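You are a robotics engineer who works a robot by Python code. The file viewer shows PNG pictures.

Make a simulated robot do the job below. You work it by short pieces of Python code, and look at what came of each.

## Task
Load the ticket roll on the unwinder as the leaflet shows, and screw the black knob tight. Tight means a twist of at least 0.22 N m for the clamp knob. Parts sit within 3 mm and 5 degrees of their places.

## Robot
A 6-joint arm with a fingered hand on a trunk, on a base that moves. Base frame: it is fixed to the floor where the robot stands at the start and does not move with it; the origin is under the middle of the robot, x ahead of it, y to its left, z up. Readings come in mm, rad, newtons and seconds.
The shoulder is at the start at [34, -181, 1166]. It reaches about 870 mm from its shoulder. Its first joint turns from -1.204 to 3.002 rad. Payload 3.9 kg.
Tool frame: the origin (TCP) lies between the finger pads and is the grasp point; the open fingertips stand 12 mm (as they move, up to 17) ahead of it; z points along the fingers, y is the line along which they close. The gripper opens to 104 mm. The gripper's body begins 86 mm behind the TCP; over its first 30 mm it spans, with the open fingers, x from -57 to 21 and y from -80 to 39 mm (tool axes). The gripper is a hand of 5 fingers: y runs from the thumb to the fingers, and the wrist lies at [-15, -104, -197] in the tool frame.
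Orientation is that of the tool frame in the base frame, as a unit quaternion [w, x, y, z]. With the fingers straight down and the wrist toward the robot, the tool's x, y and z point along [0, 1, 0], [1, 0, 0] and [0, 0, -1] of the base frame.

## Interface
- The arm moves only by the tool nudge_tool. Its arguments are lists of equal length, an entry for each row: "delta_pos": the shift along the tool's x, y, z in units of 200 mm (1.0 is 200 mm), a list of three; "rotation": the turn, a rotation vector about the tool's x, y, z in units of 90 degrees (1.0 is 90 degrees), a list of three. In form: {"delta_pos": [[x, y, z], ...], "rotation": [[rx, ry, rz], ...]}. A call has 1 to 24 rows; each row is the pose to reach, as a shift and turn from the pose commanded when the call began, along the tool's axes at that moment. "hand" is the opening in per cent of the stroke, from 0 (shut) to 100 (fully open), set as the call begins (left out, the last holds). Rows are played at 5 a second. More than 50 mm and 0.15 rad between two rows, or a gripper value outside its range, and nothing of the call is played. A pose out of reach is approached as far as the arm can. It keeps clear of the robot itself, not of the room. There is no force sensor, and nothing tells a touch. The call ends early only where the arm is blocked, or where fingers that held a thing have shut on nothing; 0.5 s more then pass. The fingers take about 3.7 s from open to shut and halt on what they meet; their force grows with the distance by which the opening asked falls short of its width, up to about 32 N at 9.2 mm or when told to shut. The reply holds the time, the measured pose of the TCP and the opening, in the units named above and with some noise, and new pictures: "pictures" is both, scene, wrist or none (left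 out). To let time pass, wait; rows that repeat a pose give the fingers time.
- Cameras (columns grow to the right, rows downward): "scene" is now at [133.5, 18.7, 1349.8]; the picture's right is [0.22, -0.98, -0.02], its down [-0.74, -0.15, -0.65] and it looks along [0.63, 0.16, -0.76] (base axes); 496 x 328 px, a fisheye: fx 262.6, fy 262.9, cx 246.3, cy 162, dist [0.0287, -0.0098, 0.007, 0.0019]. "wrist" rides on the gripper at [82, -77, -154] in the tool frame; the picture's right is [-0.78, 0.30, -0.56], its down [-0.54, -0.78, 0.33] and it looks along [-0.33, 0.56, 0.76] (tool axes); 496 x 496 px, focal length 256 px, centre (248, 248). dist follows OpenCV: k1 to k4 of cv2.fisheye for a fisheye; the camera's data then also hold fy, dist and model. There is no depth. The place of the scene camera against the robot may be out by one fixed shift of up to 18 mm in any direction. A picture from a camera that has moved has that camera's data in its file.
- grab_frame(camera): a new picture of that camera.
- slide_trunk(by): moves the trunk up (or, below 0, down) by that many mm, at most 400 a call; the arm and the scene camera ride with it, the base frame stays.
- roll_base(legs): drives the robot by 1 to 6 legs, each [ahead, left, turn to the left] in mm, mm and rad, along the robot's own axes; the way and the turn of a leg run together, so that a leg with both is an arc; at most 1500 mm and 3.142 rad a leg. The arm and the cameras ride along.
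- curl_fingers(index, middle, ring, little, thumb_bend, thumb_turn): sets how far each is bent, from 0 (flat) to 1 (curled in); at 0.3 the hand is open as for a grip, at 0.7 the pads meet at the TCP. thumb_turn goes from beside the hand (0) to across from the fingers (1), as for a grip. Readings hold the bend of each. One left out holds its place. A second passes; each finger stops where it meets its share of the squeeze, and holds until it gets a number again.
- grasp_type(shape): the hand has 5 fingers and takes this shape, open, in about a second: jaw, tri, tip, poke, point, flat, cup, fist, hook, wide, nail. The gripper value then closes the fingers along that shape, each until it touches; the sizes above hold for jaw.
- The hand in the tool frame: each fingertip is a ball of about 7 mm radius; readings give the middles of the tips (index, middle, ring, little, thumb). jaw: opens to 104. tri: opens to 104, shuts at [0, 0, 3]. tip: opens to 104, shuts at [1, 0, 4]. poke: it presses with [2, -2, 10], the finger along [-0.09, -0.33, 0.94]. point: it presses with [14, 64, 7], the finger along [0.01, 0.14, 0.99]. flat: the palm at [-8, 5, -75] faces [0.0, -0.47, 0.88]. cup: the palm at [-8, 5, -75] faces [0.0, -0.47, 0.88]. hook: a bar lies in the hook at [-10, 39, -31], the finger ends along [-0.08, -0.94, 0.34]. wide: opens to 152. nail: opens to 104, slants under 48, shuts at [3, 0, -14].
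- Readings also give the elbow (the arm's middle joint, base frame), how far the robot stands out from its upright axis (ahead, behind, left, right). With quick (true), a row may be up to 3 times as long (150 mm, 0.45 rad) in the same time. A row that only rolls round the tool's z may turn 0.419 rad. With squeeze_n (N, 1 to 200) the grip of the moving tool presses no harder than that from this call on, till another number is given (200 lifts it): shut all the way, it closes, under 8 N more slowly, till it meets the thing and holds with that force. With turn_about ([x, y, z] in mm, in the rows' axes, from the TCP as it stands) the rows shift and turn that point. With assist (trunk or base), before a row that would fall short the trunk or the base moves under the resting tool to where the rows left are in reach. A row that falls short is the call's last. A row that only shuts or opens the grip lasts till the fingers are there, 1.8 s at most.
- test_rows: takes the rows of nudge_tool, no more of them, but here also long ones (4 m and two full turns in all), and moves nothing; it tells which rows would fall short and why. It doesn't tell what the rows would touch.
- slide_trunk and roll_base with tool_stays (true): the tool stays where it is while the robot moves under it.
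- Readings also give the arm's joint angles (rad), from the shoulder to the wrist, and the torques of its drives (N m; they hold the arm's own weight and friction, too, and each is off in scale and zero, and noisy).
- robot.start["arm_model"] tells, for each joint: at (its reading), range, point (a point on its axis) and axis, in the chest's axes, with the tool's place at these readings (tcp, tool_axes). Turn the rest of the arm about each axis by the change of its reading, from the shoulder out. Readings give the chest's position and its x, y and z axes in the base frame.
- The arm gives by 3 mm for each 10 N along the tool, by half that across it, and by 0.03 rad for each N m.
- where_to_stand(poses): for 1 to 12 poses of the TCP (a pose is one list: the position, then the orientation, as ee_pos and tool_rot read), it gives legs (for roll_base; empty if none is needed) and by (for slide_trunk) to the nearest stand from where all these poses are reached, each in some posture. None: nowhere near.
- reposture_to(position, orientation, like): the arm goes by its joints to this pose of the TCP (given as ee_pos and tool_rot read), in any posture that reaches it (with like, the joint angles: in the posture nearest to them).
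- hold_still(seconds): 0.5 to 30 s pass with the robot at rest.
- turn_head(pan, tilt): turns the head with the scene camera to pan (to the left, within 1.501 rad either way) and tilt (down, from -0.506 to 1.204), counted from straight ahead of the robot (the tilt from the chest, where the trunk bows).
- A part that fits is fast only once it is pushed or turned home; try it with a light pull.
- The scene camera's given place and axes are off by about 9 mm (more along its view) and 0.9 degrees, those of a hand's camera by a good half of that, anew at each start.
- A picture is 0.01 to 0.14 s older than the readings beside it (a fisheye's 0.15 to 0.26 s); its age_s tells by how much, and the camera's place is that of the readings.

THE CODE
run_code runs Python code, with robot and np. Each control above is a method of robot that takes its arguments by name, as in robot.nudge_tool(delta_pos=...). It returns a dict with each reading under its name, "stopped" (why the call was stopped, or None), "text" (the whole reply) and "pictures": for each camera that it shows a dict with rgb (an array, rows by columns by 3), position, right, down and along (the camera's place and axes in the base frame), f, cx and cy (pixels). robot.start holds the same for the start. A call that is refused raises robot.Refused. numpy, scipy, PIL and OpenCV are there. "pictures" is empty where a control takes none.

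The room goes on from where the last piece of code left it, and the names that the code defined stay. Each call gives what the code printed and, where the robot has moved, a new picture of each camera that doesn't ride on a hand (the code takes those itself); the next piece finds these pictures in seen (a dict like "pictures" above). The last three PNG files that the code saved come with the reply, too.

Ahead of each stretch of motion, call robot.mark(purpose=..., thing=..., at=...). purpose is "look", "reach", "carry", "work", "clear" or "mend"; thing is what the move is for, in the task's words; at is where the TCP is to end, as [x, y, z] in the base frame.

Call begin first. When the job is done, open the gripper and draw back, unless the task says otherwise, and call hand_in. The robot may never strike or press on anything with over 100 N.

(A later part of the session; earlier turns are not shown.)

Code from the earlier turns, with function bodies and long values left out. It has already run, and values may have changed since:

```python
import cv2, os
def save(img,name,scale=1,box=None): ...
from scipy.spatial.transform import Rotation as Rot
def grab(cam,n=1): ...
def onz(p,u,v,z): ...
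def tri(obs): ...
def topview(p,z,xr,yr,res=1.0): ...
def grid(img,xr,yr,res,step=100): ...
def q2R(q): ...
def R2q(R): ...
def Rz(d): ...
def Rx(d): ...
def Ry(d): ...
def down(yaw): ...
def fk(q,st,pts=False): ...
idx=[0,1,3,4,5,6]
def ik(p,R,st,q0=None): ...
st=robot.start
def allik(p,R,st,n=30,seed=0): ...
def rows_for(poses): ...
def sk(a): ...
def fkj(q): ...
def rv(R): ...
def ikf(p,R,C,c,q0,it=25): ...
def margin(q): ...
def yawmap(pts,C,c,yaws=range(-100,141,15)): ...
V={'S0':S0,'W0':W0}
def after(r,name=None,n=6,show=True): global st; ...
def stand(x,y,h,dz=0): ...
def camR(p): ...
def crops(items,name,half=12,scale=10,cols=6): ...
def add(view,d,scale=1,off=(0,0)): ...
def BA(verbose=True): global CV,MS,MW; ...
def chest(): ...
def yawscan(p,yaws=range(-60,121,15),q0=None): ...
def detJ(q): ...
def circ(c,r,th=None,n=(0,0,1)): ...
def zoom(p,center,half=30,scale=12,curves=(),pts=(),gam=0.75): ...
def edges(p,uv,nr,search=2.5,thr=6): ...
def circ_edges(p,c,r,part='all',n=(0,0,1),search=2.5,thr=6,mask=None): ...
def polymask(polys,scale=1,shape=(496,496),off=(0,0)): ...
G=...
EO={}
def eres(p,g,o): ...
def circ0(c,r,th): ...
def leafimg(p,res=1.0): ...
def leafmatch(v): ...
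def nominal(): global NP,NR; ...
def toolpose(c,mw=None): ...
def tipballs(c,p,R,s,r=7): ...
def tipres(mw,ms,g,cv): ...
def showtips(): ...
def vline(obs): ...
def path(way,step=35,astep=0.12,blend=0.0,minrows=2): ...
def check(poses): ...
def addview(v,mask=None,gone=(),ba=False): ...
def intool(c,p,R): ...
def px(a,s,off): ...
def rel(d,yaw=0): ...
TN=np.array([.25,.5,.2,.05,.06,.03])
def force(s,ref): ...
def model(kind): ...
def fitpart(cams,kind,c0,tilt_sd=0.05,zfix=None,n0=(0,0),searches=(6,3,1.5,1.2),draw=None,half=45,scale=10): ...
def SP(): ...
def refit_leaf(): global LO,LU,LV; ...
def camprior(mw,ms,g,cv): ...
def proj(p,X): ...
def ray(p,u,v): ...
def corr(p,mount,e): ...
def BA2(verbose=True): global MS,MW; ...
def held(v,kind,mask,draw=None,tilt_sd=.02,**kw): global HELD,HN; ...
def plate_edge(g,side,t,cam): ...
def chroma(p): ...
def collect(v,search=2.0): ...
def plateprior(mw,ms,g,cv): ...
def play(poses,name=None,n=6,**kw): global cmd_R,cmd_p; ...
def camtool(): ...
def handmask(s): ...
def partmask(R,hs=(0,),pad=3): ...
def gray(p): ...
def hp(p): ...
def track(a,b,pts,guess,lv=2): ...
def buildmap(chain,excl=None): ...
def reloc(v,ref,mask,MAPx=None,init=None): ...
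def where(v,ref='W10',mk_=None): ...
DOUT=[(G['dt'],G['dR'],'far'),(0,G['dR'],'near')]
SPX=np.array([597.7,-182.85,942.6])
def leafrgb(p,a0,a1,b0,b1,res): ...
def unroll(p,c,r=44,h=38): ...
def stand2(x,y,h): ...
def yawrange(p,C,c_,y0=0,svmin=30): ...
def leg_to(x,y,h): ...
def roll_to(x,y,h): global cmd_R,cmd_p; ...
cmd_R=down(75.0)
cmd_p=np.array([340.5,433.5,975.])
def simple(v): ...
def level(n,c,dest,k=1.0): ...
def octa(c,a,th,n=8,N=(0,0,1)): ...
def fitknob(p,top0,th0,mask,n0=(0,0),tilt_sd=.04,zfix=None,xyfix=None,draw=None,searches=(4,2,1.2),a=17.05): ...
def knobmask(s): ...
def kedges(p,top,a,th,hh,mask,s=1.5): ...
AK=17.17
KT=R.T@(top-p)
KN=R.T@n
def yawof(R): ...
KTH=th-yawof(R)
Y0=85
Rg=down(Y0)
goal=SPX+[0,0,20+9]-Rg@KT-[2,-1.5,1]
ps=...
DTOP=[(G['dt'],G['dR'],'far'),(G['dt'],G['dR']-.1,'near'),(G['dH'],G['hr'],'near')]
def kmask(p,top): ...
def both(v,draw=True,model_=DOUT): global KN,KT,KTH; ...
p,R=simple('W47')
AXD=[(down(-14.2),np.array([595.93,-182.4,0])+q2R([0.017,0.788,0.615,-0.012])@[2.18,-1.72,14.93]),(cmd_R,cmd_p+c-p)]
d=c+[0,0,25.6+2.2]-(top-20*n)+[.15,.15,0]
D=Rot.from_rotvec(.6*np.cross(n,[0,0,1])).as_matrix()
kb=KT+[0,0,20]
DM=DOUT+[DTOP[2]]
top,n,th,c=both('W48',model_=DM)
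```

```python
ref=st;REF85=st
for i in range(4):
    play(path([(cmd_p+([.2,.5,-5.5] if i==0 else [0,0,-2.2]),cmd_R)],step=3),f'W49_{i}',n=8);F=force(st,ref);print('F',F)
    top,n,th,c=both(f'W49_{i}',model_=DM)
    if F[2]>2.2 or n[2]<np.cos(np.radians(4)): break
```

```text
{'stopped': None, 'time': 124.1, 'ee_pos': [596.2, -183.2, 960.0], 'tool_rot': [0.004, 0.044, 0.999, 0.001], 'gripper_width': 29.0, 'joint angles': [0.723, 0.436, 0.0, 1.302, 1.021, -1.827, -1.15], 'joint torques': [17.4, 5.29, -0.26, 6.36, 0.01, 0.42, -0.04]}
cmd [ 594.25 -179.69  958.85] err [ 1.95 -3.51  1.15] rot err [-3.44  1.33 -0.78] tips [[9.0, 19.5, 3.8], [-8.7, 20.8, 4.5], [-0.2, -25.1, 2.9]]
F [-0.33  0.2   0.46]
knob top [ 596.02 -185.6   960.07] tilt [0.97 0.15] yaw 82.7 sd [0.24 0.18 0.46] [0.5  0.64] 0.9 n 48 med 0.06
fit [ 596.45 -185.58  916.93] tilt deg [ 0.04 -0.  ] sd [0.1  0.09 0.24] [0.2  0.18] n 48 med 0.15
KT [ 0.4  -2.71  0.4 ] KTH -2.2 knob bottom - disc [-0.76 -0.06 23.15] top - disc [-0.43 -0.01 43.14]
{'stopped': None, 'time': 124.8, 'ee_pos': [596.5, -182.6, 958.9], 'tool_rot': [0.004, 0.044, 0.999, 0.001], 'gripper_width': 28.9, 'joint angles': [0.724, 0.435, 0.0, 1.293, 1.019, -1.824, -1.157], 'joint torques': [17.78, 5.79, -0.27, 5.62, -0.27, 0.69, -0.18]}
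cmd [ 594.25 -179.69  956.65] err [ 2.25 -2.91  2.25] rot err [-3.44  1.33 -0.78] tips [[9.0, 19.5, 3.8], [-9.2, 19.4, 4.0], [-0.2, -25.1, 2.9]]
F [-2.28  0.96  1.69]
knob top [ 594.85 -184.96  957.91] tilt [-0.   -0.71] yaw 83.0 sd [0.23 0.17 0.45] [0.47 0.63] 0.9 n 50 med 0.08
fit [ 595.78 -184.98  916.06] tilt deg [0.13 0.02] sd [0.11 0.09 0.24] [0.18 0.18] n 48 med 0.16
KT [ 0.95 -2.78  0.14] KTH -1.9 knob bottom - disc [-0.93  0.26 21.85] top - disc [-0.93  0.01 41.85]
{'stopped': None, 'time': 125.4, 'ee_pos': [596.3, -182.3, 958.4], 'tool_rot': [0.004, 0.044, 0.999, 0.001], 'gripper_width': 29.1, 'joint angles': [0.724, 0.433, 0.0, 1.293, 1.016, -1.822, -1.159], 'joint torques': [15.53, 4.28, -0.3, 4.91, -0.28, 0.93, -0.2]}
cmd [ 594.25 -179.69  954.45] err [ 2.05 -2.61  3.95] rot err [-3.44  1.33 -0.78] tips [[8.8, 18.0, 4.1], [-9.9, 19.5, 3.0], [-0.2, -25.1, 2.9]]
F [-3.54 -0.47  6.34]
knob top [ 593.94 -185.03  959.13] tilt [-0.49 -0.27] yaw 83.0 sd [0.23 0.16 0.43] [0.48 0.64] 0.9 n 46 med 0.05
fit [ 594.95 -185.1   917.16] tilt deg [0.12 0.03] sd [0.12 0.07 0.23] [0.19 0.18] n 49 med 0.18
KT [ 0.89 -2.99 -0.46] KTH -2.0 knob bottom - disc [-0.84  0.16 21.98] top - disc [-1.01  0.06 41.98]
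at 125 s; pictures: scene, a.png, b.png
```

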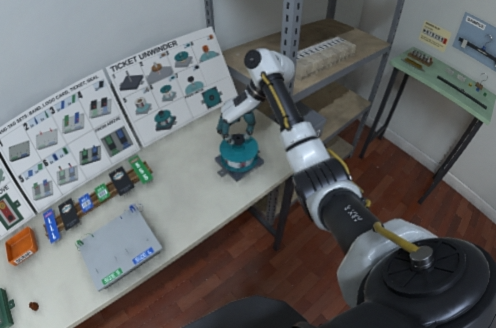

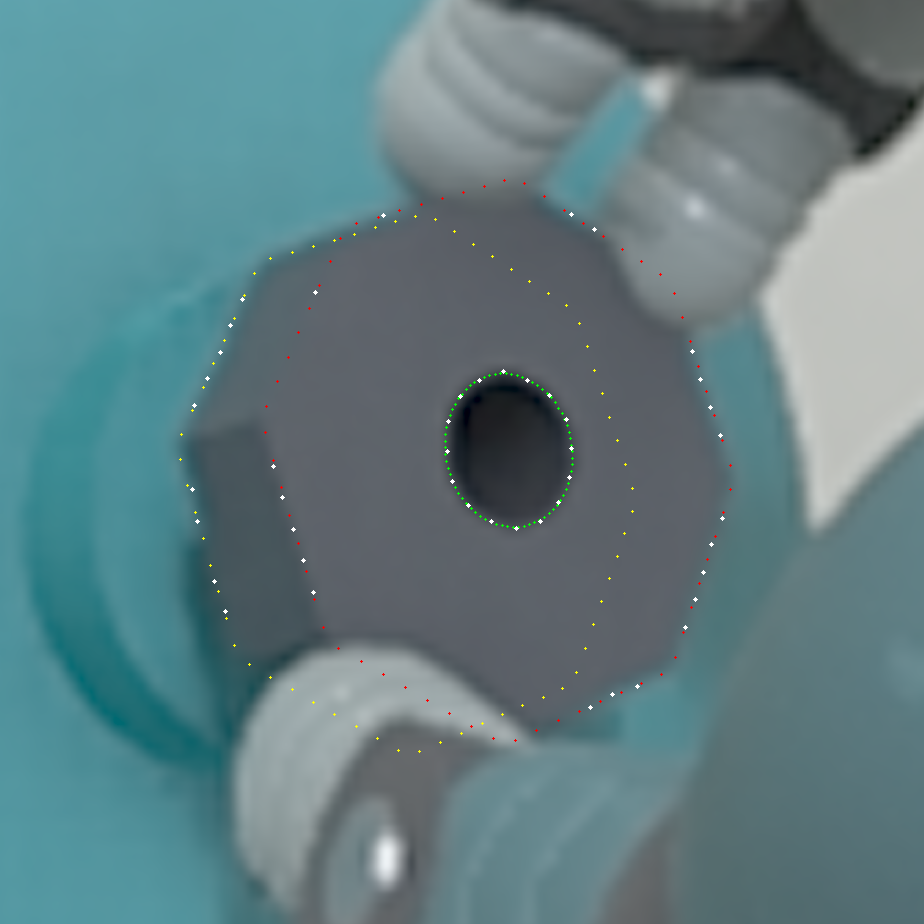

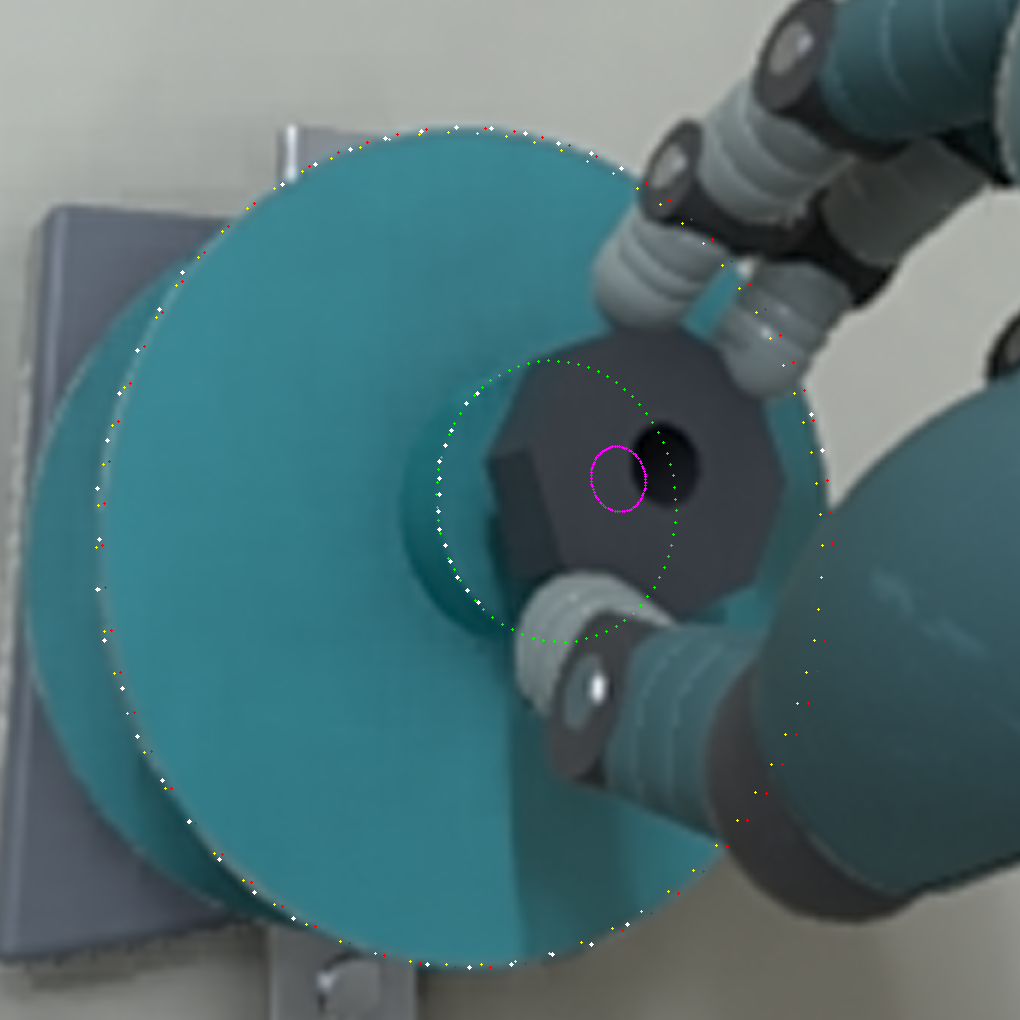

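```python
AXC=np.array([595.2,-181.9]);KC=np.array([-1.67,-2.06,0])
def onaxis(yaw,z): return (np.r_[AXC,z]-down(yaw)@KC,down(yaw))
def stroke(y1,z1,deg=8):
    y0=yawof(cmd_R);n_=int(np.ceil(abs(y1-y0)/deg))+1;v=np.ones(n_);v[0]=v[-1]=.5;u=np.cumsum(v)/v.sum()
    return [onaxis(y0+(y1-y0)*s,cmd_p[2]+(z1-cmd_p[2])*s) for s in u]
HIST=[]
def meas(v,draw=True):
    top,n,th,c=both(v,draw,model_=DM);p,R=toolpose(CV[v]);HIST.append(dict(v=v,yaw=yawof(cmd_R),cmd=cmd_p.copy(),disc=c-p,top=top-c,th=th,tau=st['joint torques'],ee=np.array(st['ee_pos']),p=p));print('disc in tool',R.T@(c-p));return top,n,th,c
robot.mark(purpose='work',thing='black knob',at=onaxis(-85,954)[0].tolist())
ps=stroke(0,955.0)
if check(ps):
    play(ps,'W50',n=8);top,n,th,c=meas('W50')
```

```text
rows 12 err 0.0 sv 75.0 margin 0.23 q [ 0.42  0.21  0.    1.72  0.07 -1.5   0.22]
every row is in reach
{'stopped': None, 'time': 128.2, 'ee_pos': [598.8, -182.3, 958.6], 'tool_rot': [-0.001, 0.705, 0.709, 0.003], 'gripper_width': 29.7, 'joint angles': [0.428, 0.216, 0.0, 1.737, 0.084, -1.515, 0.216], 'joint torques': [13.28, 3.83, -0.19, 5.03, -1.13, 0.42, -0.14]}
cmd [ 597.26 -180.23  955.  ] err [ 1.54 -2.07  3.6 ] rot err [ 5.66 -2.83  5.66] tips [[8.8, 18.0, 4.1], [-7.7, 19.8, 3.4], [-0.9, -24.5, 3.7]]
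knob top [ 596.9  -181.44  959.35] tilt [-0.5  -0.18] yaw 0.8 sd [0.18 0.21 0.44] [0.6  0.47] 0.9 n 52 med 0.07
fit [ 597.79 -182.71  917.58] tilt deg [ 0.22 -0.05] sd [0.09 0.12 0.26] [0.21 0.26] n 47 med 0.21
KT [ 0.61 -3.23 -0.54] KTH 0.6 knob bottom - disc [-0.71  1.34 21.77] top - disc [-0.89  1.27 41.77]
disc in tool [-0.89 -2.55 41.23]
at 128 s; pictures: scene, a.png, b.png
```

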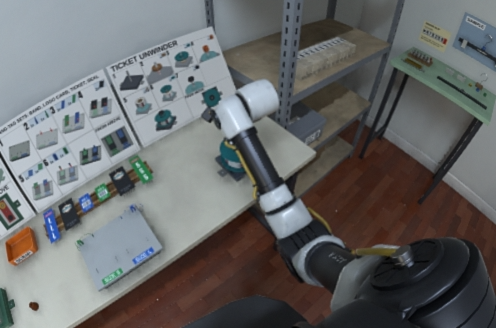

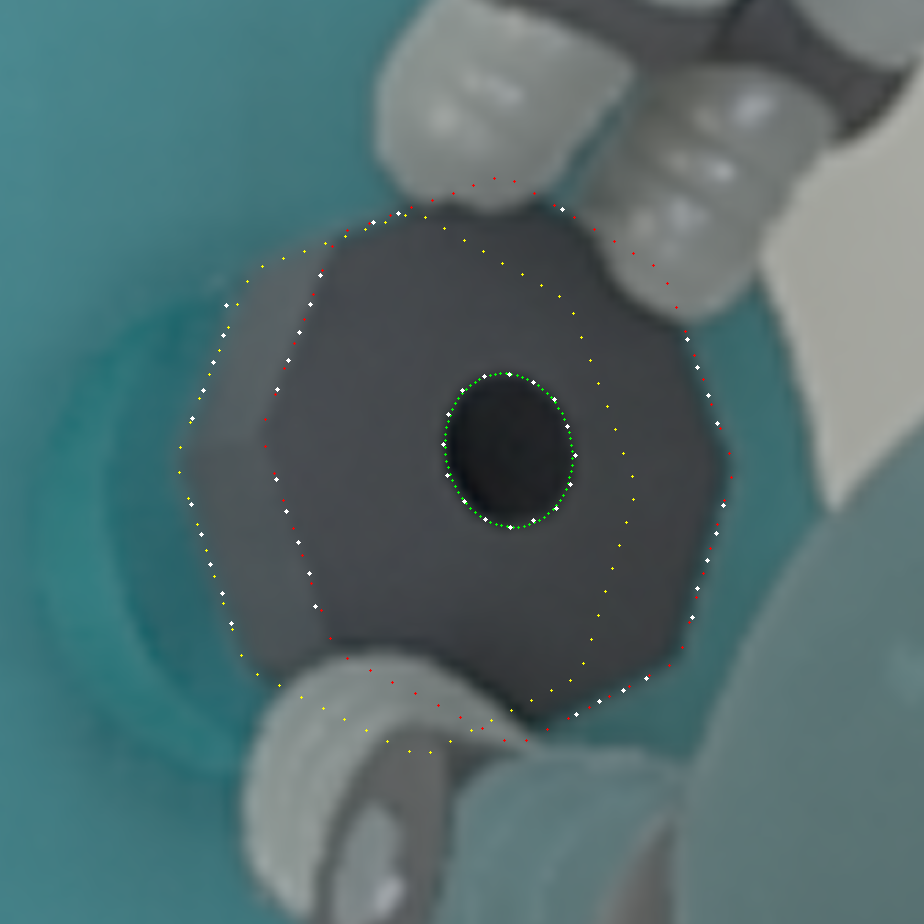

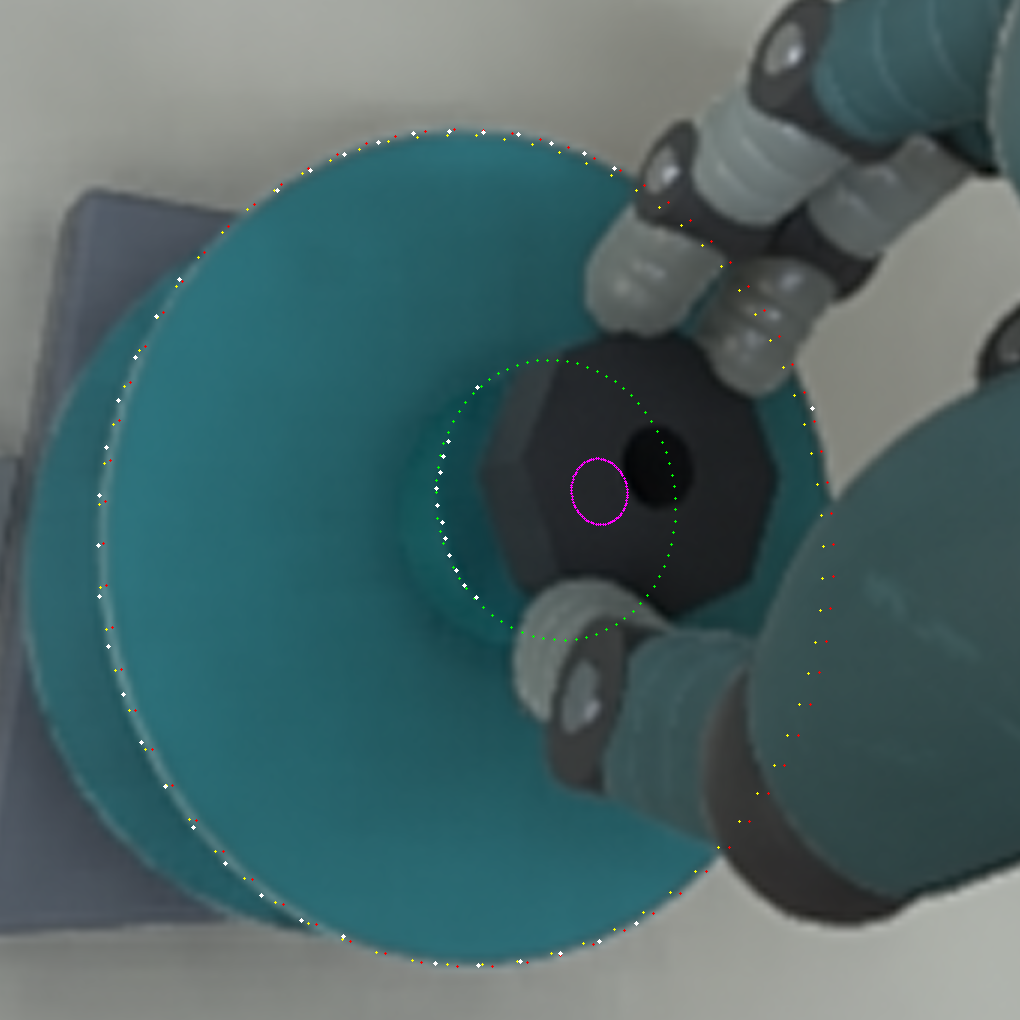

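```python
def height(v,top,c):
    o=CV[v]['position'];d=top-o;t=((c-o)[:2]@d[:2])/(d[:2]@d[:2]);X=o+t*d;return X[2]-c[2],np.linalg.norm((X-c)[:2])
print('h',height('W50',top,c))
t_,_,_,c_=both('W49_2',False,DM);print('h',height('W49_2',t_,c_))
AK=17.3
ps=stroke(-85,954.8)
if check(ps):
    play(ps,'W51',n=8);top,n,th,c=meas('W51');print('h',height('W51',top,c))
```

```text
h (np.float64(39.45177808636811), np.float64(0.12963193551858063))
knob top [ 593.96 -185.02  959.1 ] tilt [-0.47 -0.29] yaw 82.9 sd [0.23 0.17 0.43] [0.48 0.64] 0.9 n 46 med 0.05
fit [ 594.95 -185.1   917.16] tilt deg [0.12 0.03] sd [0.12 0.07 0.23] [0.19 0.18] n 49 med 0.18
KT [ 0.87 -2.98 -0.42] KTH -2.1 knob bottom - disc [-0.83  0.18 21.94] top - disc [-0.99  0.08 41.94]
h (np.float64(40.786464131390176), np.float64(0.6105633183786027))
rows 12 err 0.0 sv 95.0 margin 0.13 q [ 0.73 -0.03  0.    1.13 -0.7  -1.88  1.52]
every row is in reach
{'stopped': None, 'time': 130.9, 'ee_pos': [599.4, -186.2, 957.9], 'tool_rot': [-0.001, 0.999, 0.045, 0.001], 'gripper_width': 29.1, 'joint angles': [0.728, -0.03, 0.0, 1.145, -0.7, -1.883, 1.503], 'joint torques': [17.16, 1.89, -0.3, 5.35, -1.33, 0.35, 0.08]}
cmd [ 597.04 -183.81  954.8 ] err [ 2.36 -2.39  3.1 ] rot err [ 2.09 -1.91  2.76] tips [[8.8, 18.0, 4.1], [-7.7, 19.8, 3.4], [0.3, -26.5, 2.3]]
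knob top [ 600.1  -181.75  957.93] tilt [-0.28  0.52] yaw -84.7 sd [0.2  0.2  0.45] [0.64 0.75] 1.0 n 49 med 0.1
fit [ 599.64 -182.93  917.17] tilt deg [-0.15 -0.09] sd [0.11 0.09 0.22] [0.2  0.19] n 48 med 0.17
KT [ 0.11 -3.26  0.29] KTH -0.1 knob bottom - disc [ 0.56  1.   20.76] top - disc [ 0.46  1.18 40.76]
disc in tool [-0.53 -2.03 41.05]
h (np.float64(39.022757307716574), np.float64(0.5292493488325128))
at 131 s; pictures: scene, a.png, b.png
```

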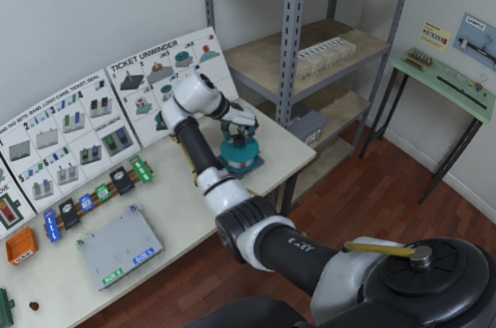

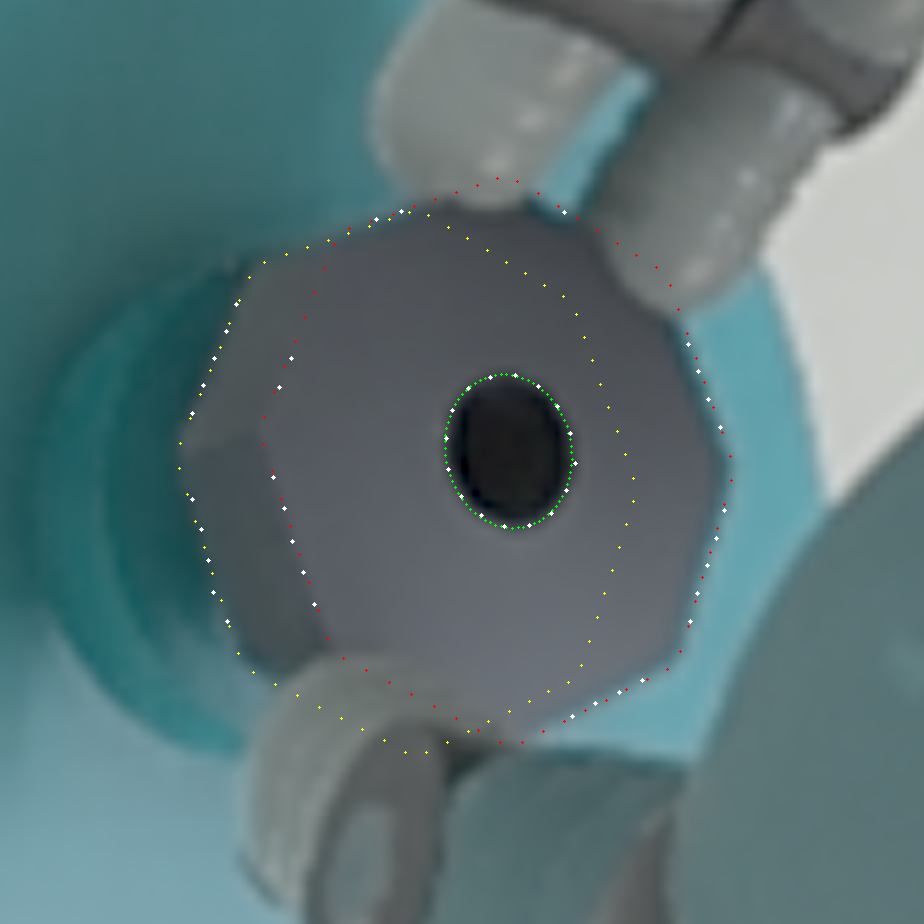

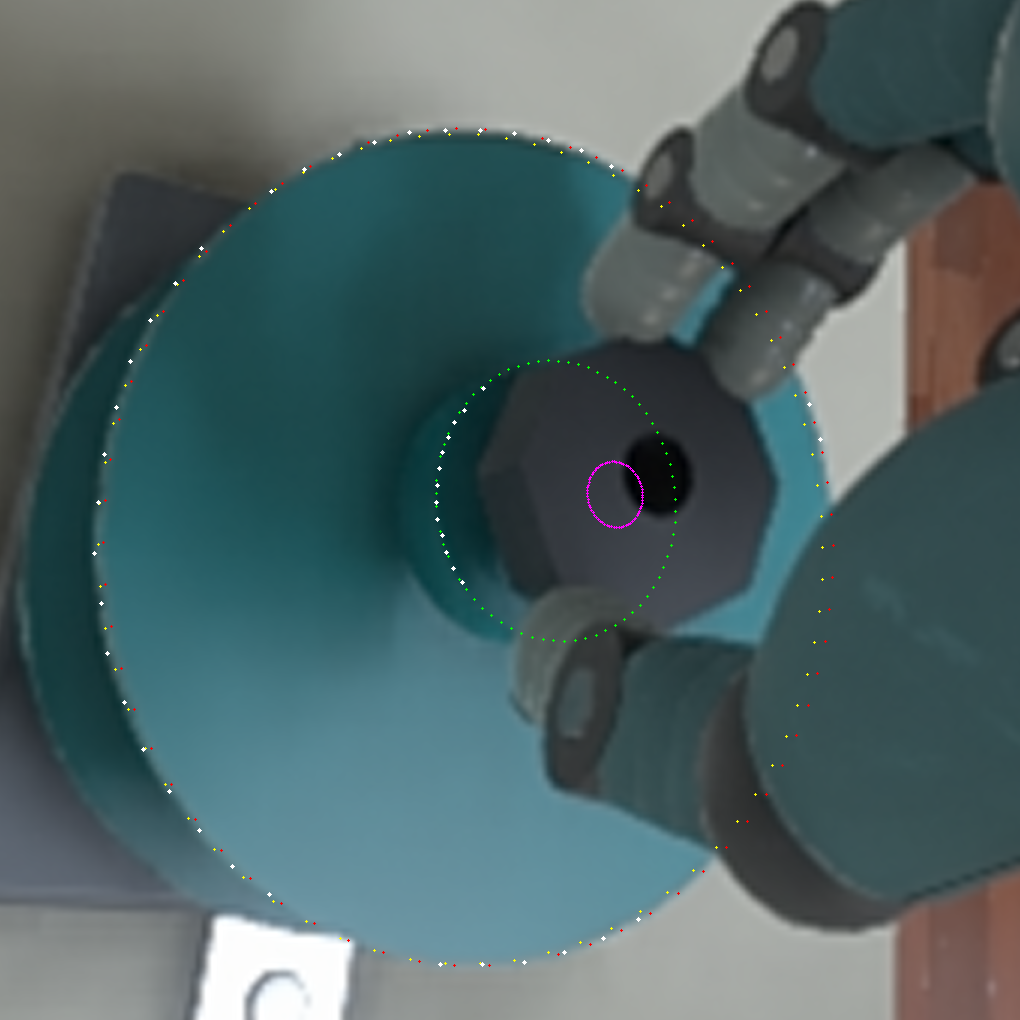

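```python
def playroll(y1,z1,name,deg=13,**kw):
    try: return play(stroke(y1,z1,deg),name,n=8,**kw)
    except robot.Refused as e:
        print('refused',e);return play(stroke(y1,z1,7.9),name,n=8,**kw)
ok=check(stroke(92,953.5,13))
if ok:
    play([(cmd_p,cmd_R)],hand=48);grab('wrist',2)
    playroll(92,953.5,'W52')
    KT=np.array([-.3,-2.5,-2.]);KN=np.array([0,0,-1.]);KTH=3
    top,n,th,c=meas('W52');print('h',height('W52',top,c))
```

```text
rows 15 err 0.1 sv 66.0 margin 0.13 q [ 0.78  0.41  0.    1.19  1.01 -1.88 -1.3 ]
every row is in reach
{'stopped': None, 'time': 132.2, 'ee_pos': [600.5, -188.1, 955.5], 'tool_rot': [-0.001, 0.999, 0.045, 0.0], 'gripper_width': 50.2, 'joint angles': [0.726, -0.03, 0.0, 1.145, -0.702, -1.881, 1.506], 'joint torques': [18.3, 0.49, -0.31, 6.18, -1.24, 0.07, -0.01]}
cmd [ 597.04 -183.81  954.8 ] err [ 3.46 -4.29  0.7 ] rot err [2.   0.09 2.76] tips [[9.1, 32.0, 3.6], [-8.1, 32.3, 4.7], [-0.3, -32.7, 2.8]]
{'stopped': None, 'time': 135.7, 'ee_pos': [595.0, -182.2, 954.3], 'tool_rot': [0.0, -0.018, 1.0, 0.001], 'gripper_width': 50.3, 'joint angles': [0.773, 0.415, 0.0, 1.203, 1.009, -1.885, -1.293], 'joint torques': [17.52, 5.15, -0.2, 6.59, 0.0, 0.19, 0.02]}
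cmd [ 593.46 -179.9   953.5 ] err [ 1.54 -2.3   0.8 ] rot err [2.   0.03 1.09] tips [[7.9, 32.2, 4.2], [-8.1, 32.3, 4.7], [-0.3, -32.7, 2.8]]
knob top [ 595.83 -184.19  957.82] tilt [-0.15 -0.42] yaw 95.0 sd [0.23 0.19 0.46] [0.54 0.51] 0.9 n 53 med 0.07
fit [ 596.47 -184.29  916.98] tilt deg [ 0.09 -0.01] sd [0.11 0.09 0.21] [0.19 0.17] n 47 med 0.16
KT [ 0.03 -3.01 -3.67] KTH 3.0 knob bottom - disc [-0.59  0.25 20.84] top - disc [-0.64  0.1  40.84]
disc in tool [-0.6  -3.24 37.16]
h (np.float64(40.22668509524874), np.float64(0.49597612975142175))
at 136 s; pictures: scene, a.png, b.png
```

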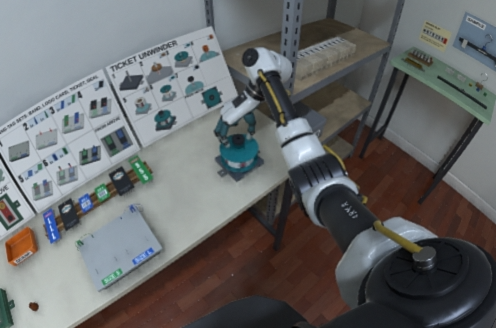

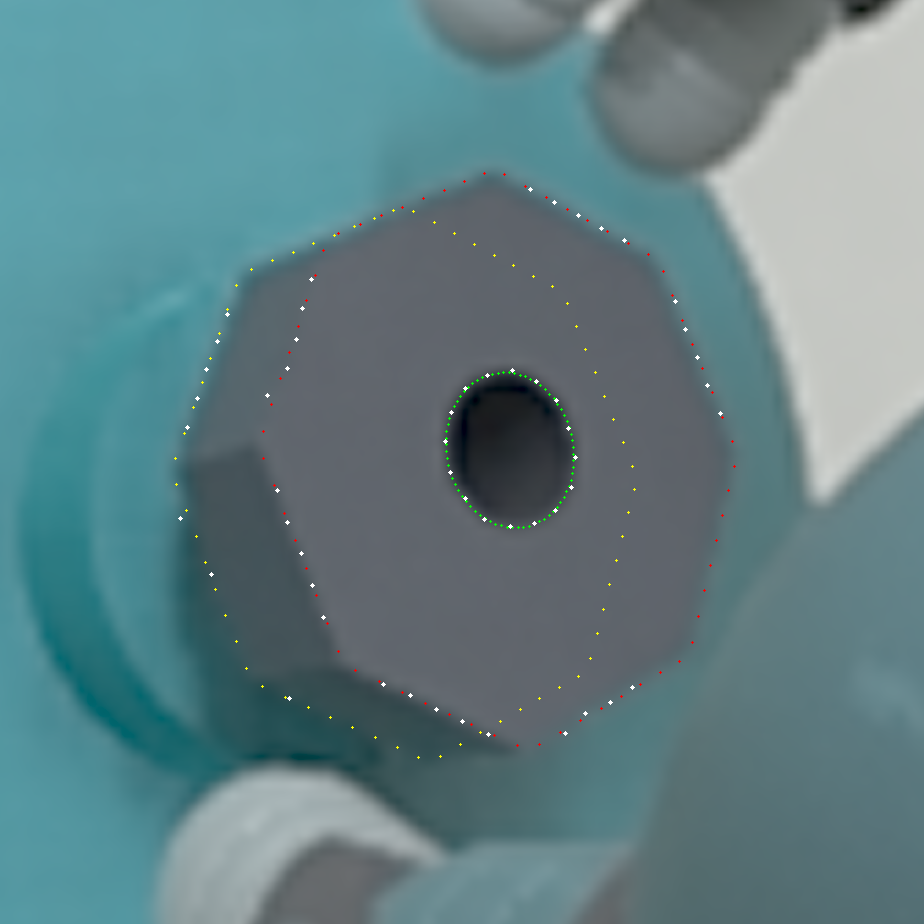

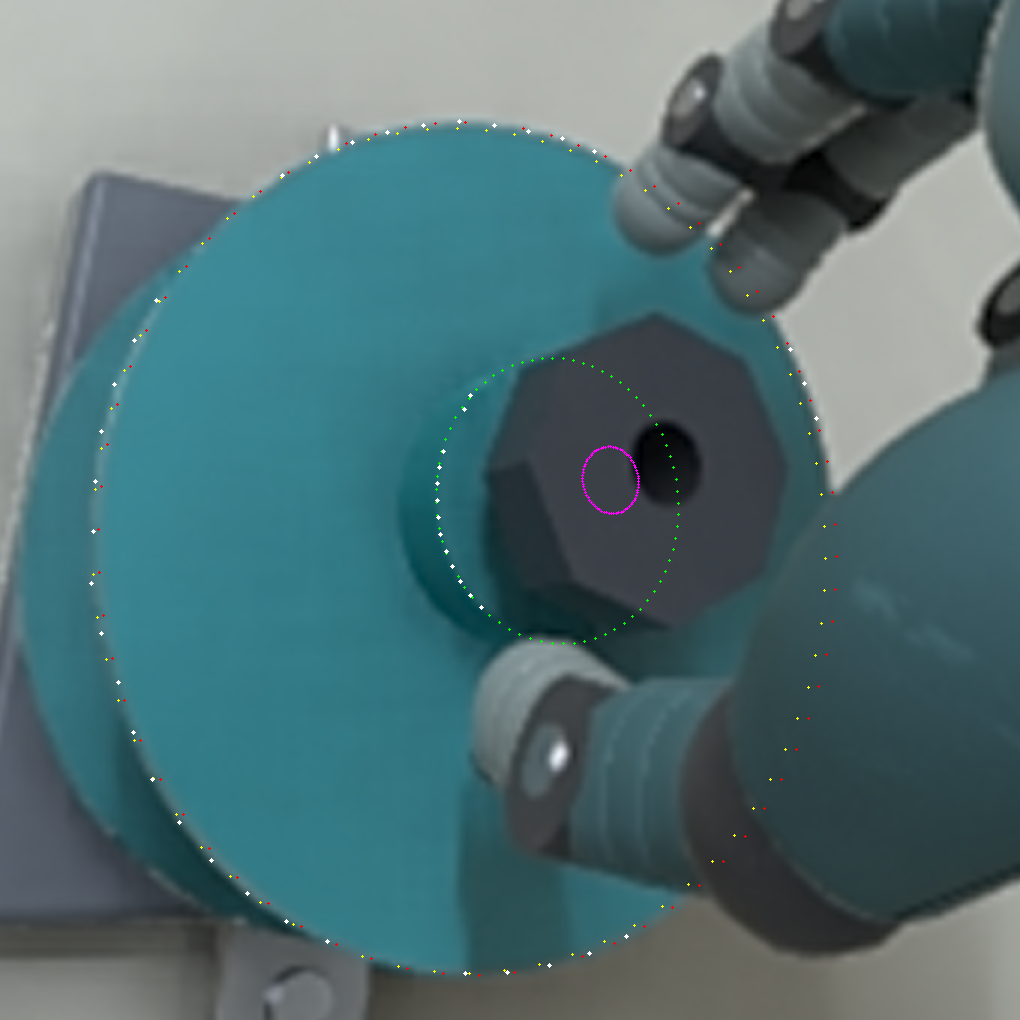

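```python
def wrench(s,ref):
    q=np.array(s['joint angles']);J=fkj(q)[2].copy();J[:3]/=1000;J[3:]/=200;C=np.array(s['chest axes']).T
    A=np.c_[(C@J[:3]).T,(C@J[3:]).T];dt=(np.array(s['joint torques'])-np.array(ref))[idx]
    w=-np.linalg.lstsq(np.vstack([A/TN[:,None],np.c_[np.zeros((2,3)),np.eye(2)/.05,np.zeros(2)]]),np.r_[dt/TN,0,0],rcond=None)[0];return w
REF={-88:[18.3,0.49,-0.31,6.18,-1.24,0.07,-0.01]}
NS=1
def grip(sq=16): play([(cmd_p,cmd_R)],hand=0,squeeze_n=sq)
def turn(y1,dz,tag):
    playroll(y1,cmd_p[2]+dz,tag,deg=11);top,n,th,c=meas(tag);h=height(tag,top,c)[0]
    print('>>>',tag,'h',round(h,2),'slip',round(KTH,1),'wrench',wrench(st,REF[y1]) if y1 in REF else None);return h
def unwind(tag,y=92):
    global KTH
    th0=HIST[-1]['th']
    play([(cmd_p,cmd_R)],hand=48);grab('wrist',2)
    playroll(y,cmd_p[2]+.3,tag);KTH=(th0-y+22.5)%45-22.5
    top,n,th,c=meas(tag);h=height(tag,top,c)[0];print('>>>',tag,'h',round(h,2),'flat',round(th,1));return h
for i in range(2):
    NS+=1;grip();h=turn(-88,-1.05,f'Ws{NS}')
    if st['stopped'] or abs(KTH)>7: break
    h=unwind(f'Wu{NS}')
    if st['stopped']: break
```

```text
{'stopped': None, 'time': 137.4, 'ee_pos': [595.2, -182.0, 954.5], 'tool_rot': [0.0, -0.016, 1.0, 0.001], 'gripper_width': 30.0, 'joint angles': [0.775, 0.414, 0.0, 1.201, 1.007, -1.883, -1.292], 'joint torques': [18.19, 5.96, -0.25, 6.25, -0.13, 0.37, -0.11]}
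cmd [ 593.46 -179.9   953.5 ] err [ 1.74 -2.1   1.  ] rot err [ 2.    0.03 -2.91] tips [[9.2, 20.6, 3.8], [-8.5, 20.3, 4.0], [-0.2, -26.9, 2.5]]
{'stopped': None, 'time': 141.5, 'ee_pos': [598.4, -186.7, 953.4], 'tool_rot': [0.001, 1.0, 0.017, -0.001], 'gripper_width': 30.1, 'joint angles': [0.742, -0.03, 0.0, 1.107, -0.698, -1.899, 1.566], 'joint torques': [18.39, 1.28, -0.3, 6.37, -1.38, -0.29, -0.09]}
cmd [ 596.94 -183.9   952.45] err [ 1.46 -2.8   0.95] rot err [-2.03  1.96 -0.91] tips [[7.6, 19.8, 3.8], [-7.5, 19.6, 3.2], [-0.1, -26.8, 2.6]]
knob top [ 600.09 -182.65  956.54] tilt [-0.14  0.06] yaw -81.5 sd [0.24 0.21 0.51] [0.59 0.69] 1.1 n 42 med 0.11
fit [ 599.77 -183.6   916.83] tilt deg [-0.08 -0.16] sd [0.12 0.09 0.25] [0.2  0.19] n 48 med 0.21
KT [-0.18 -3.89 -3.53] KTH 6.6 knob bottom - disc [ 0.36  0.93 19.71] top - disc [ 0.31  0.95 39.71]
disc in tool [-0.54 -2.88 36.17]
>>> Ws2 h 38.45 slip 6.6 wrench [ 1.7   0.17 -1.07 -0.02 -0.01 -0.03]
{'stopped': None, 'time': 143.0, 'ee_pos': [598.0, -186.7, 953.4], 'tool_rot': [0.0, 1.0, 0.018, -0.002], 'gripper_width': 49.9, 'joint angles': [0.742, -0.031, 0.0, 1.107, -0.696, -1.899, 1.564], 'joint torques': [18.58, 0.15, 0.0, 6.26, -1.25, 0.06, -0.02]}
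cmd [ 596.94 -183.9   952.45] err [ 1.06 -2.8   0.95] rot err [-0.07  4.    1.09] tips [[9.4, 32.1, 3.6], [-8.0, 31.7, 4.2], [-0.2, -32.6, 2.6]]
{'stopped': None, 'time': 146.5, 'ee_pos': [595.4, -182.6, 954.7], 'tool_rot': [0.001, -0.018, 1.0, 0.002], 'gripper_width': 49.9, 'joint angles': [0.773, 0.415, 0.0, 1.206, 1.011, -1.885, -1.293], 'joint torques': [17.81, 5.63, -0.16, 6.33, 0.08, 0.24, 0.01]}
cmd [ 593.46 -179.9   952.75] err [ 1.94 -2.7   1.95] rot err [ 4.03 -1.93  1.09] tips [[9.4, 32.1, 3.6], [-8.0, 31.7, 4.2], [-0.2, -32.6, 2.6]]
knob top [ 594.89 -185.69  957.85] tilt [-0.36 -0.46] yaw 98.2 sd [0.23 0.19 0.45] [0.51 0.46] 0.8 n 54 med 0.09
fit [ 595.57 -185.9   917.86] tilt deg [0.02 0.05] sd [0.1  0.08 0.21] [0.19 0.17] n 49 med 0.17
KT [ 0.02 -3.1  -2.48] KTH 6.0 knob bottom - disc [-0.55  0.36 19.99] top - disc [-0.68  0.21 39.99]
disc in tool [-0.46 -3.4  37.52]
>>> Wu2 h 39.44 flat 98.2
{'stopped': None, 'time': 148.4, 'ee_pos': [595.6, -182.7, 954.4], 'tool_rot': [0.002, -0.016, 1.0, 0.001], 'gripper_width': 31.4, 'joint angles': [0.773, 0.414, 0.0, 1.201, 1.007, -1.881, -1.293], 'joint torques': [18.1, 5.12, -0.22, 6.07, -0.18, 0.41, -0.08]}
cmd [ 593.46 -179.9   952.75] err [ 2.14 -2.8   1.65] rot err [ 2.07 -3.96 -2.91] tips [[8.5, 20.0, 3.5], [-9.3, 20.1, 4.1], [1.7, -25.8, 2.6]]
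{'stopped': None, 'time': 152.5, 'ee_pos': [598.7, -185.9, 952.8], 'tool_rot': [0.0, 1.0, 0.016, 0.003], 'gripper_width': 29.1, 'joint angles': [0.74, -0.031, 0.0, 1.108, -0.7, -1.899, 1.571], 'joint torques': [17.27, 1.33, -0.28, 5.2, -1.34, -0.48, -0.07]}
cmd [ 596.94 -183.9   951.7 ] err [ 1.76 -2.    1.1 ] rot err [ 0.1  -6.   -2.91] tips [[9.1, 18.6, 4.7], [-9.2, 19.9, 2.7], [0.3, -26.5, 2.7]]
knob top [ 599.94 -183.35  956.26] tilt [0.22 0.09] yaw -78.3 sd [0.24 0.2  0.49] [0.6  0.63] 1.0 n 42 med 0.08
fit [ 599.7  -184.38  917.31] tilt deg [-0.13 -0.21] sd [0.13 0.1  0.26] [0.23 0.2 ] n 45 med 0.22
KT [-0.22 -3.62 -2.64] KTH 9.8 knob bottom - disc [ 0.17  1.   18.95] top - disc [ 0.24  1.03 38.95]
disc in tool [-0.68 -2.62 36.3 ]
>>> Ws3 h 37.68 slip 9.8 wrench [ 2.12  1.54  1.04  0.   -0.02  0.03]
at 152 s; pictures: scene, a.png, b.png
```

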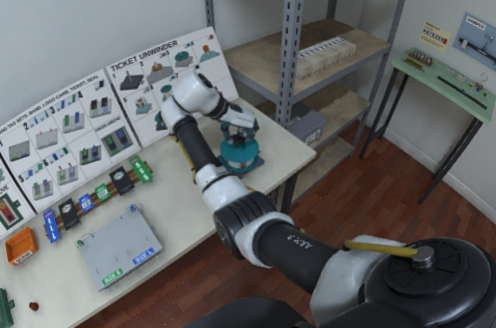

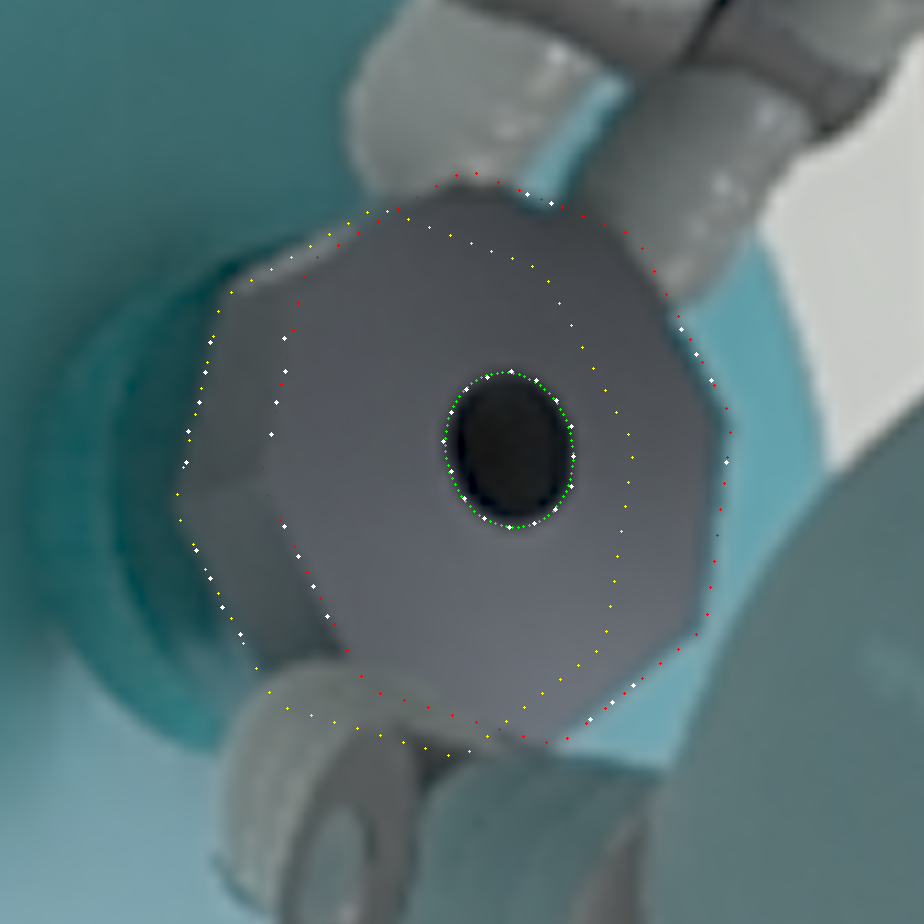

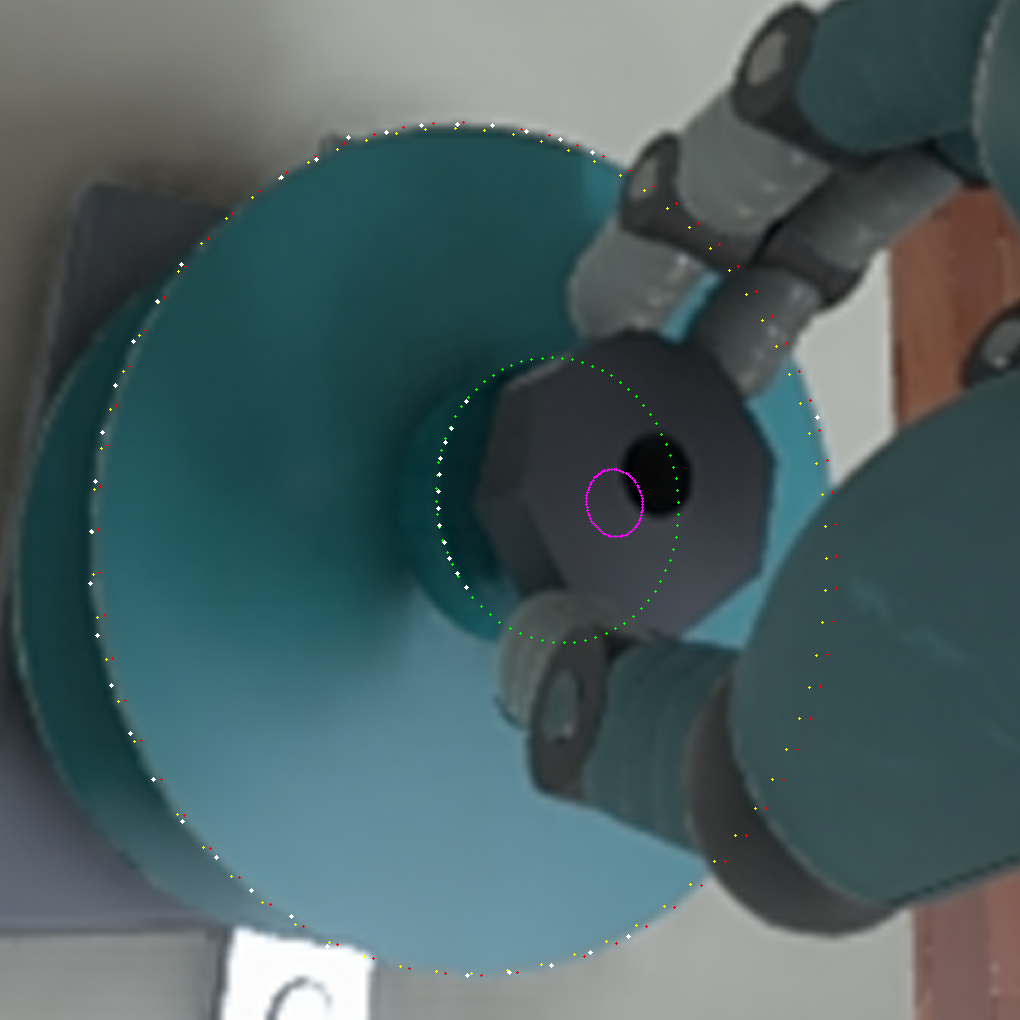

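```python
import io,contextlib
def quiet(fn,*a,**k):
    b=io.StringIO()
    with contextlib.redirect_stdout(b): r=fn(*a,**k)
    for l in b.getvalue().split('\n'):
        if l.startswith(('>>>','STOP','refused','disc in')): print(l)
    return r
REF[-88]=np.mean([[18.3,0.49,-0.31,6.18,-1.24,0.07,-0.01],[18.58,0.15,0.0,6.26,-1.25,0.06,-0.02]],0)
for y in (63,92,92):
    quiet(unwind,f'Wu{NS}',y);k0=KTH
    if st['stopped']: break
    NS+=1;quiet(grip);h=quiet(turn,-88,-1.05,f'Ws{NS}')
    if st['stopped'] or abs(KTH-k0)>7 or abs(wrench(st,REF[-88])[5])>.12: break
```

```text
disc in tool [-0.44 -3.38 36.42]
>>> Wu3 h 38.31 flat 56.1
disc in tool [-0.54 -2.7  35.36]
>>> Ws4 h 37.12 slip -4.4 wrench [-0.76  0.38 -0.12 -0.02 -0.01  0.04]
disc in tool [ 0.4  -2.85 35.81]
>>> Wu4 h 38.18 flat 87.8
disc in tool [-0.77 -2.66 35.01]
>>> Ws5 h 36.27 slip -2.1 wrench [-0.44  2.54  1.52 -0.01 -0.02 -0.06]
disc in tool [-0.18 -3.05 34.25]
>>> Wu5 h 37.54 flat 90.2
disc in tool [-0.61 -2.2  33.52]
>>> Ws6 h 35.58 slip 1.0 wrench [-1.71  4.34 -1.5   0.01  0.02 -0.  ]
at 184 s; pictures: scene, a.png, b.png
```

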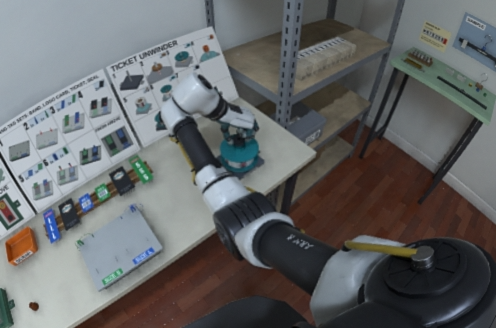

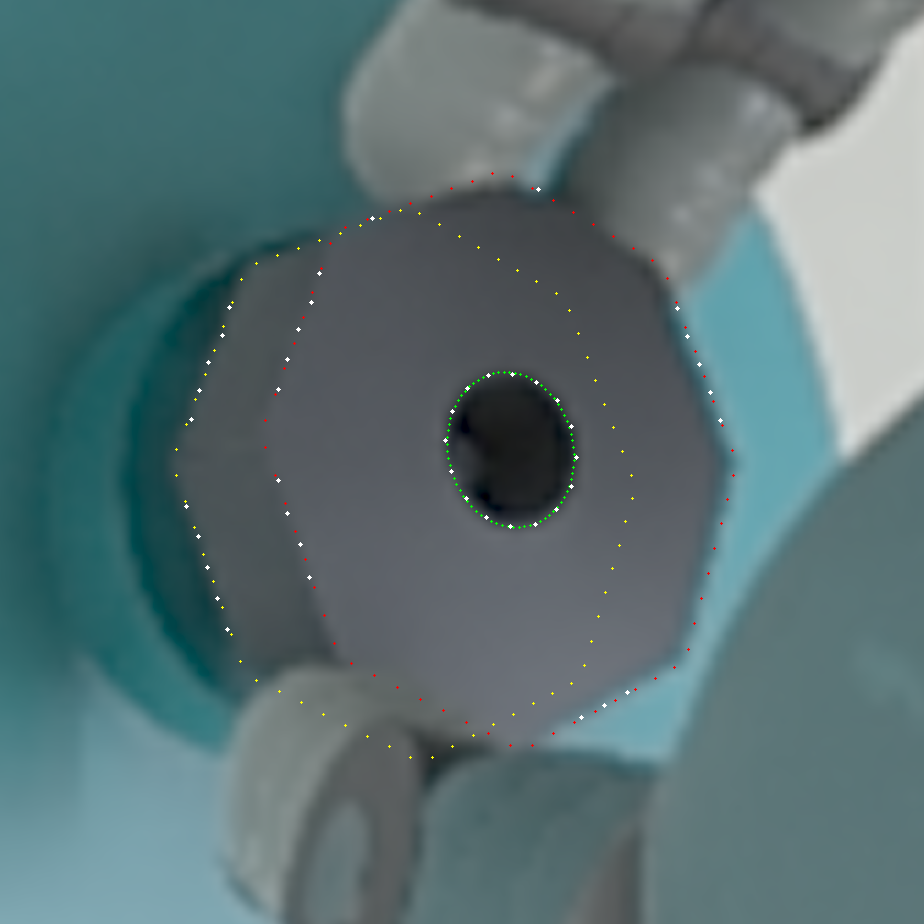

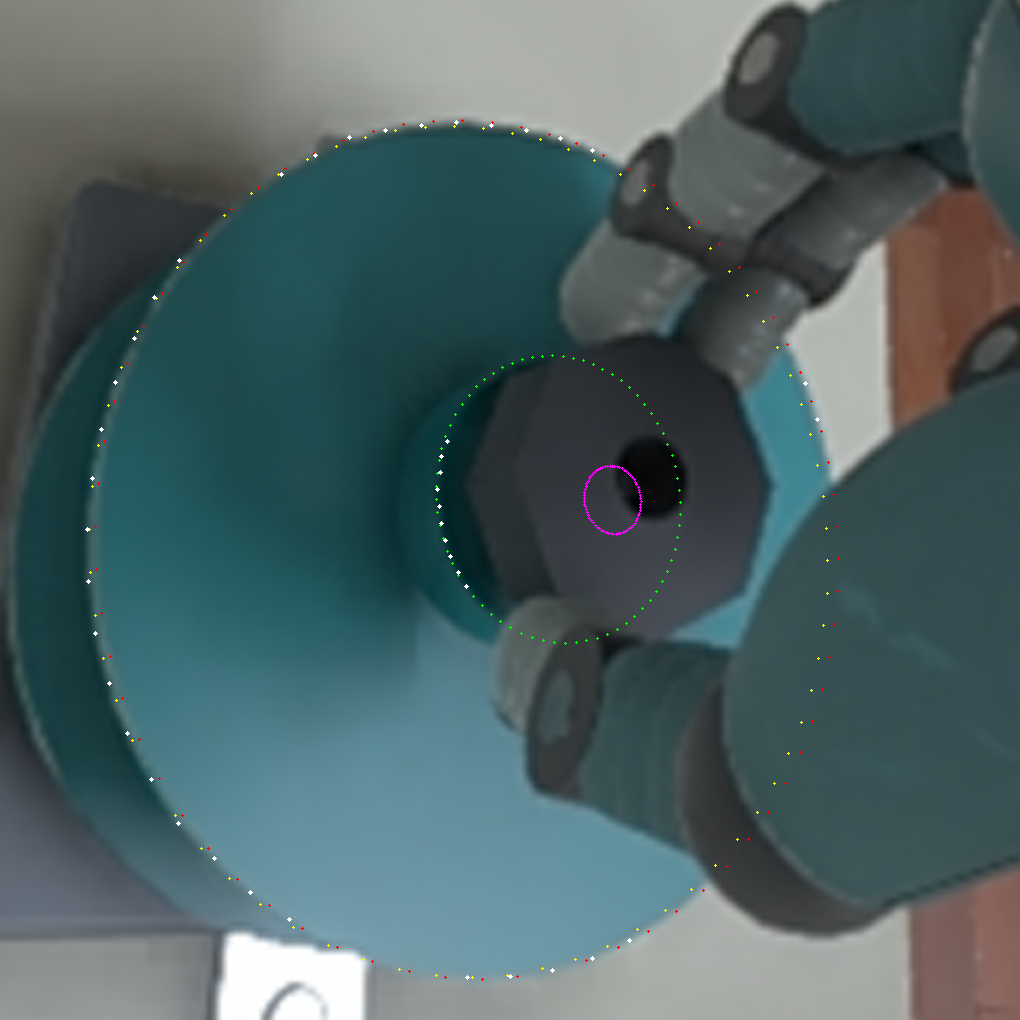

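```python
def halfloop(nmax,y=92):
    global NS
    for i in range(nmax):
        quiet(unwind,f'Wu{NS}',y if i==0 else 92);k0=KTH
        if st['stopped']: return
        NS+=1;quiet(grip)
        for y1,tag in ((2,'a'),(-88,'b')):
            quiet(turn,y1,-.52,f'Ws{NS}{tag}');print(st['joint torques'])
            if st['stopped'] or not(-1.5<KTH-k0<5.5) or (y1==-88 and abs(wrench(st,REF[-88])[5])>.12): return
halfloop(2)
```

```text
disc in tool [ 0.67 -2.67 34.8 ]
>>> Wu6 h 36.74 flat 92.6
disc in tool [-0.04 -2.7  34.37]
>>> Ws7a h 35.29 slip 2.3 wrench None
[15.52, 4.52, -0.3, 6.53, -1.15, 0.9, -0.09]
disc in tool [ 0.28 -2.42 33.49]
>>> Ws7b h 34.73 slip 1.6 wrench [-3.23  1.78 -0.34 -0.02 -0.01  0.02]
[19.7, 2.13, -0.27, 6.59, -1.53, 0.72, 0.13]
disc in tool [-0.11 -3.03 33.92]
>>> Wu7 h 36.01 flat 93.8
disc in tool [-0.63 -2.59 33.72]
>>> Ws8a h 34.65 slip 3.0 wrench None
[15.01, 4.79, -0.12, 6.9, -1.13, 1.02, -0.06]
disc in tool [-0.76 -2.59 33.16]
>>> Ws8b h 34.45 slip 4.3 wrench [-0.94  2.51 -0.8   0.   -0.01  0.06]
[19.16, 1.99, 0.0, 6.25, -1.77, 0.19, 0.09]
at 207 s; pictures: scene, a.png, b.png
```

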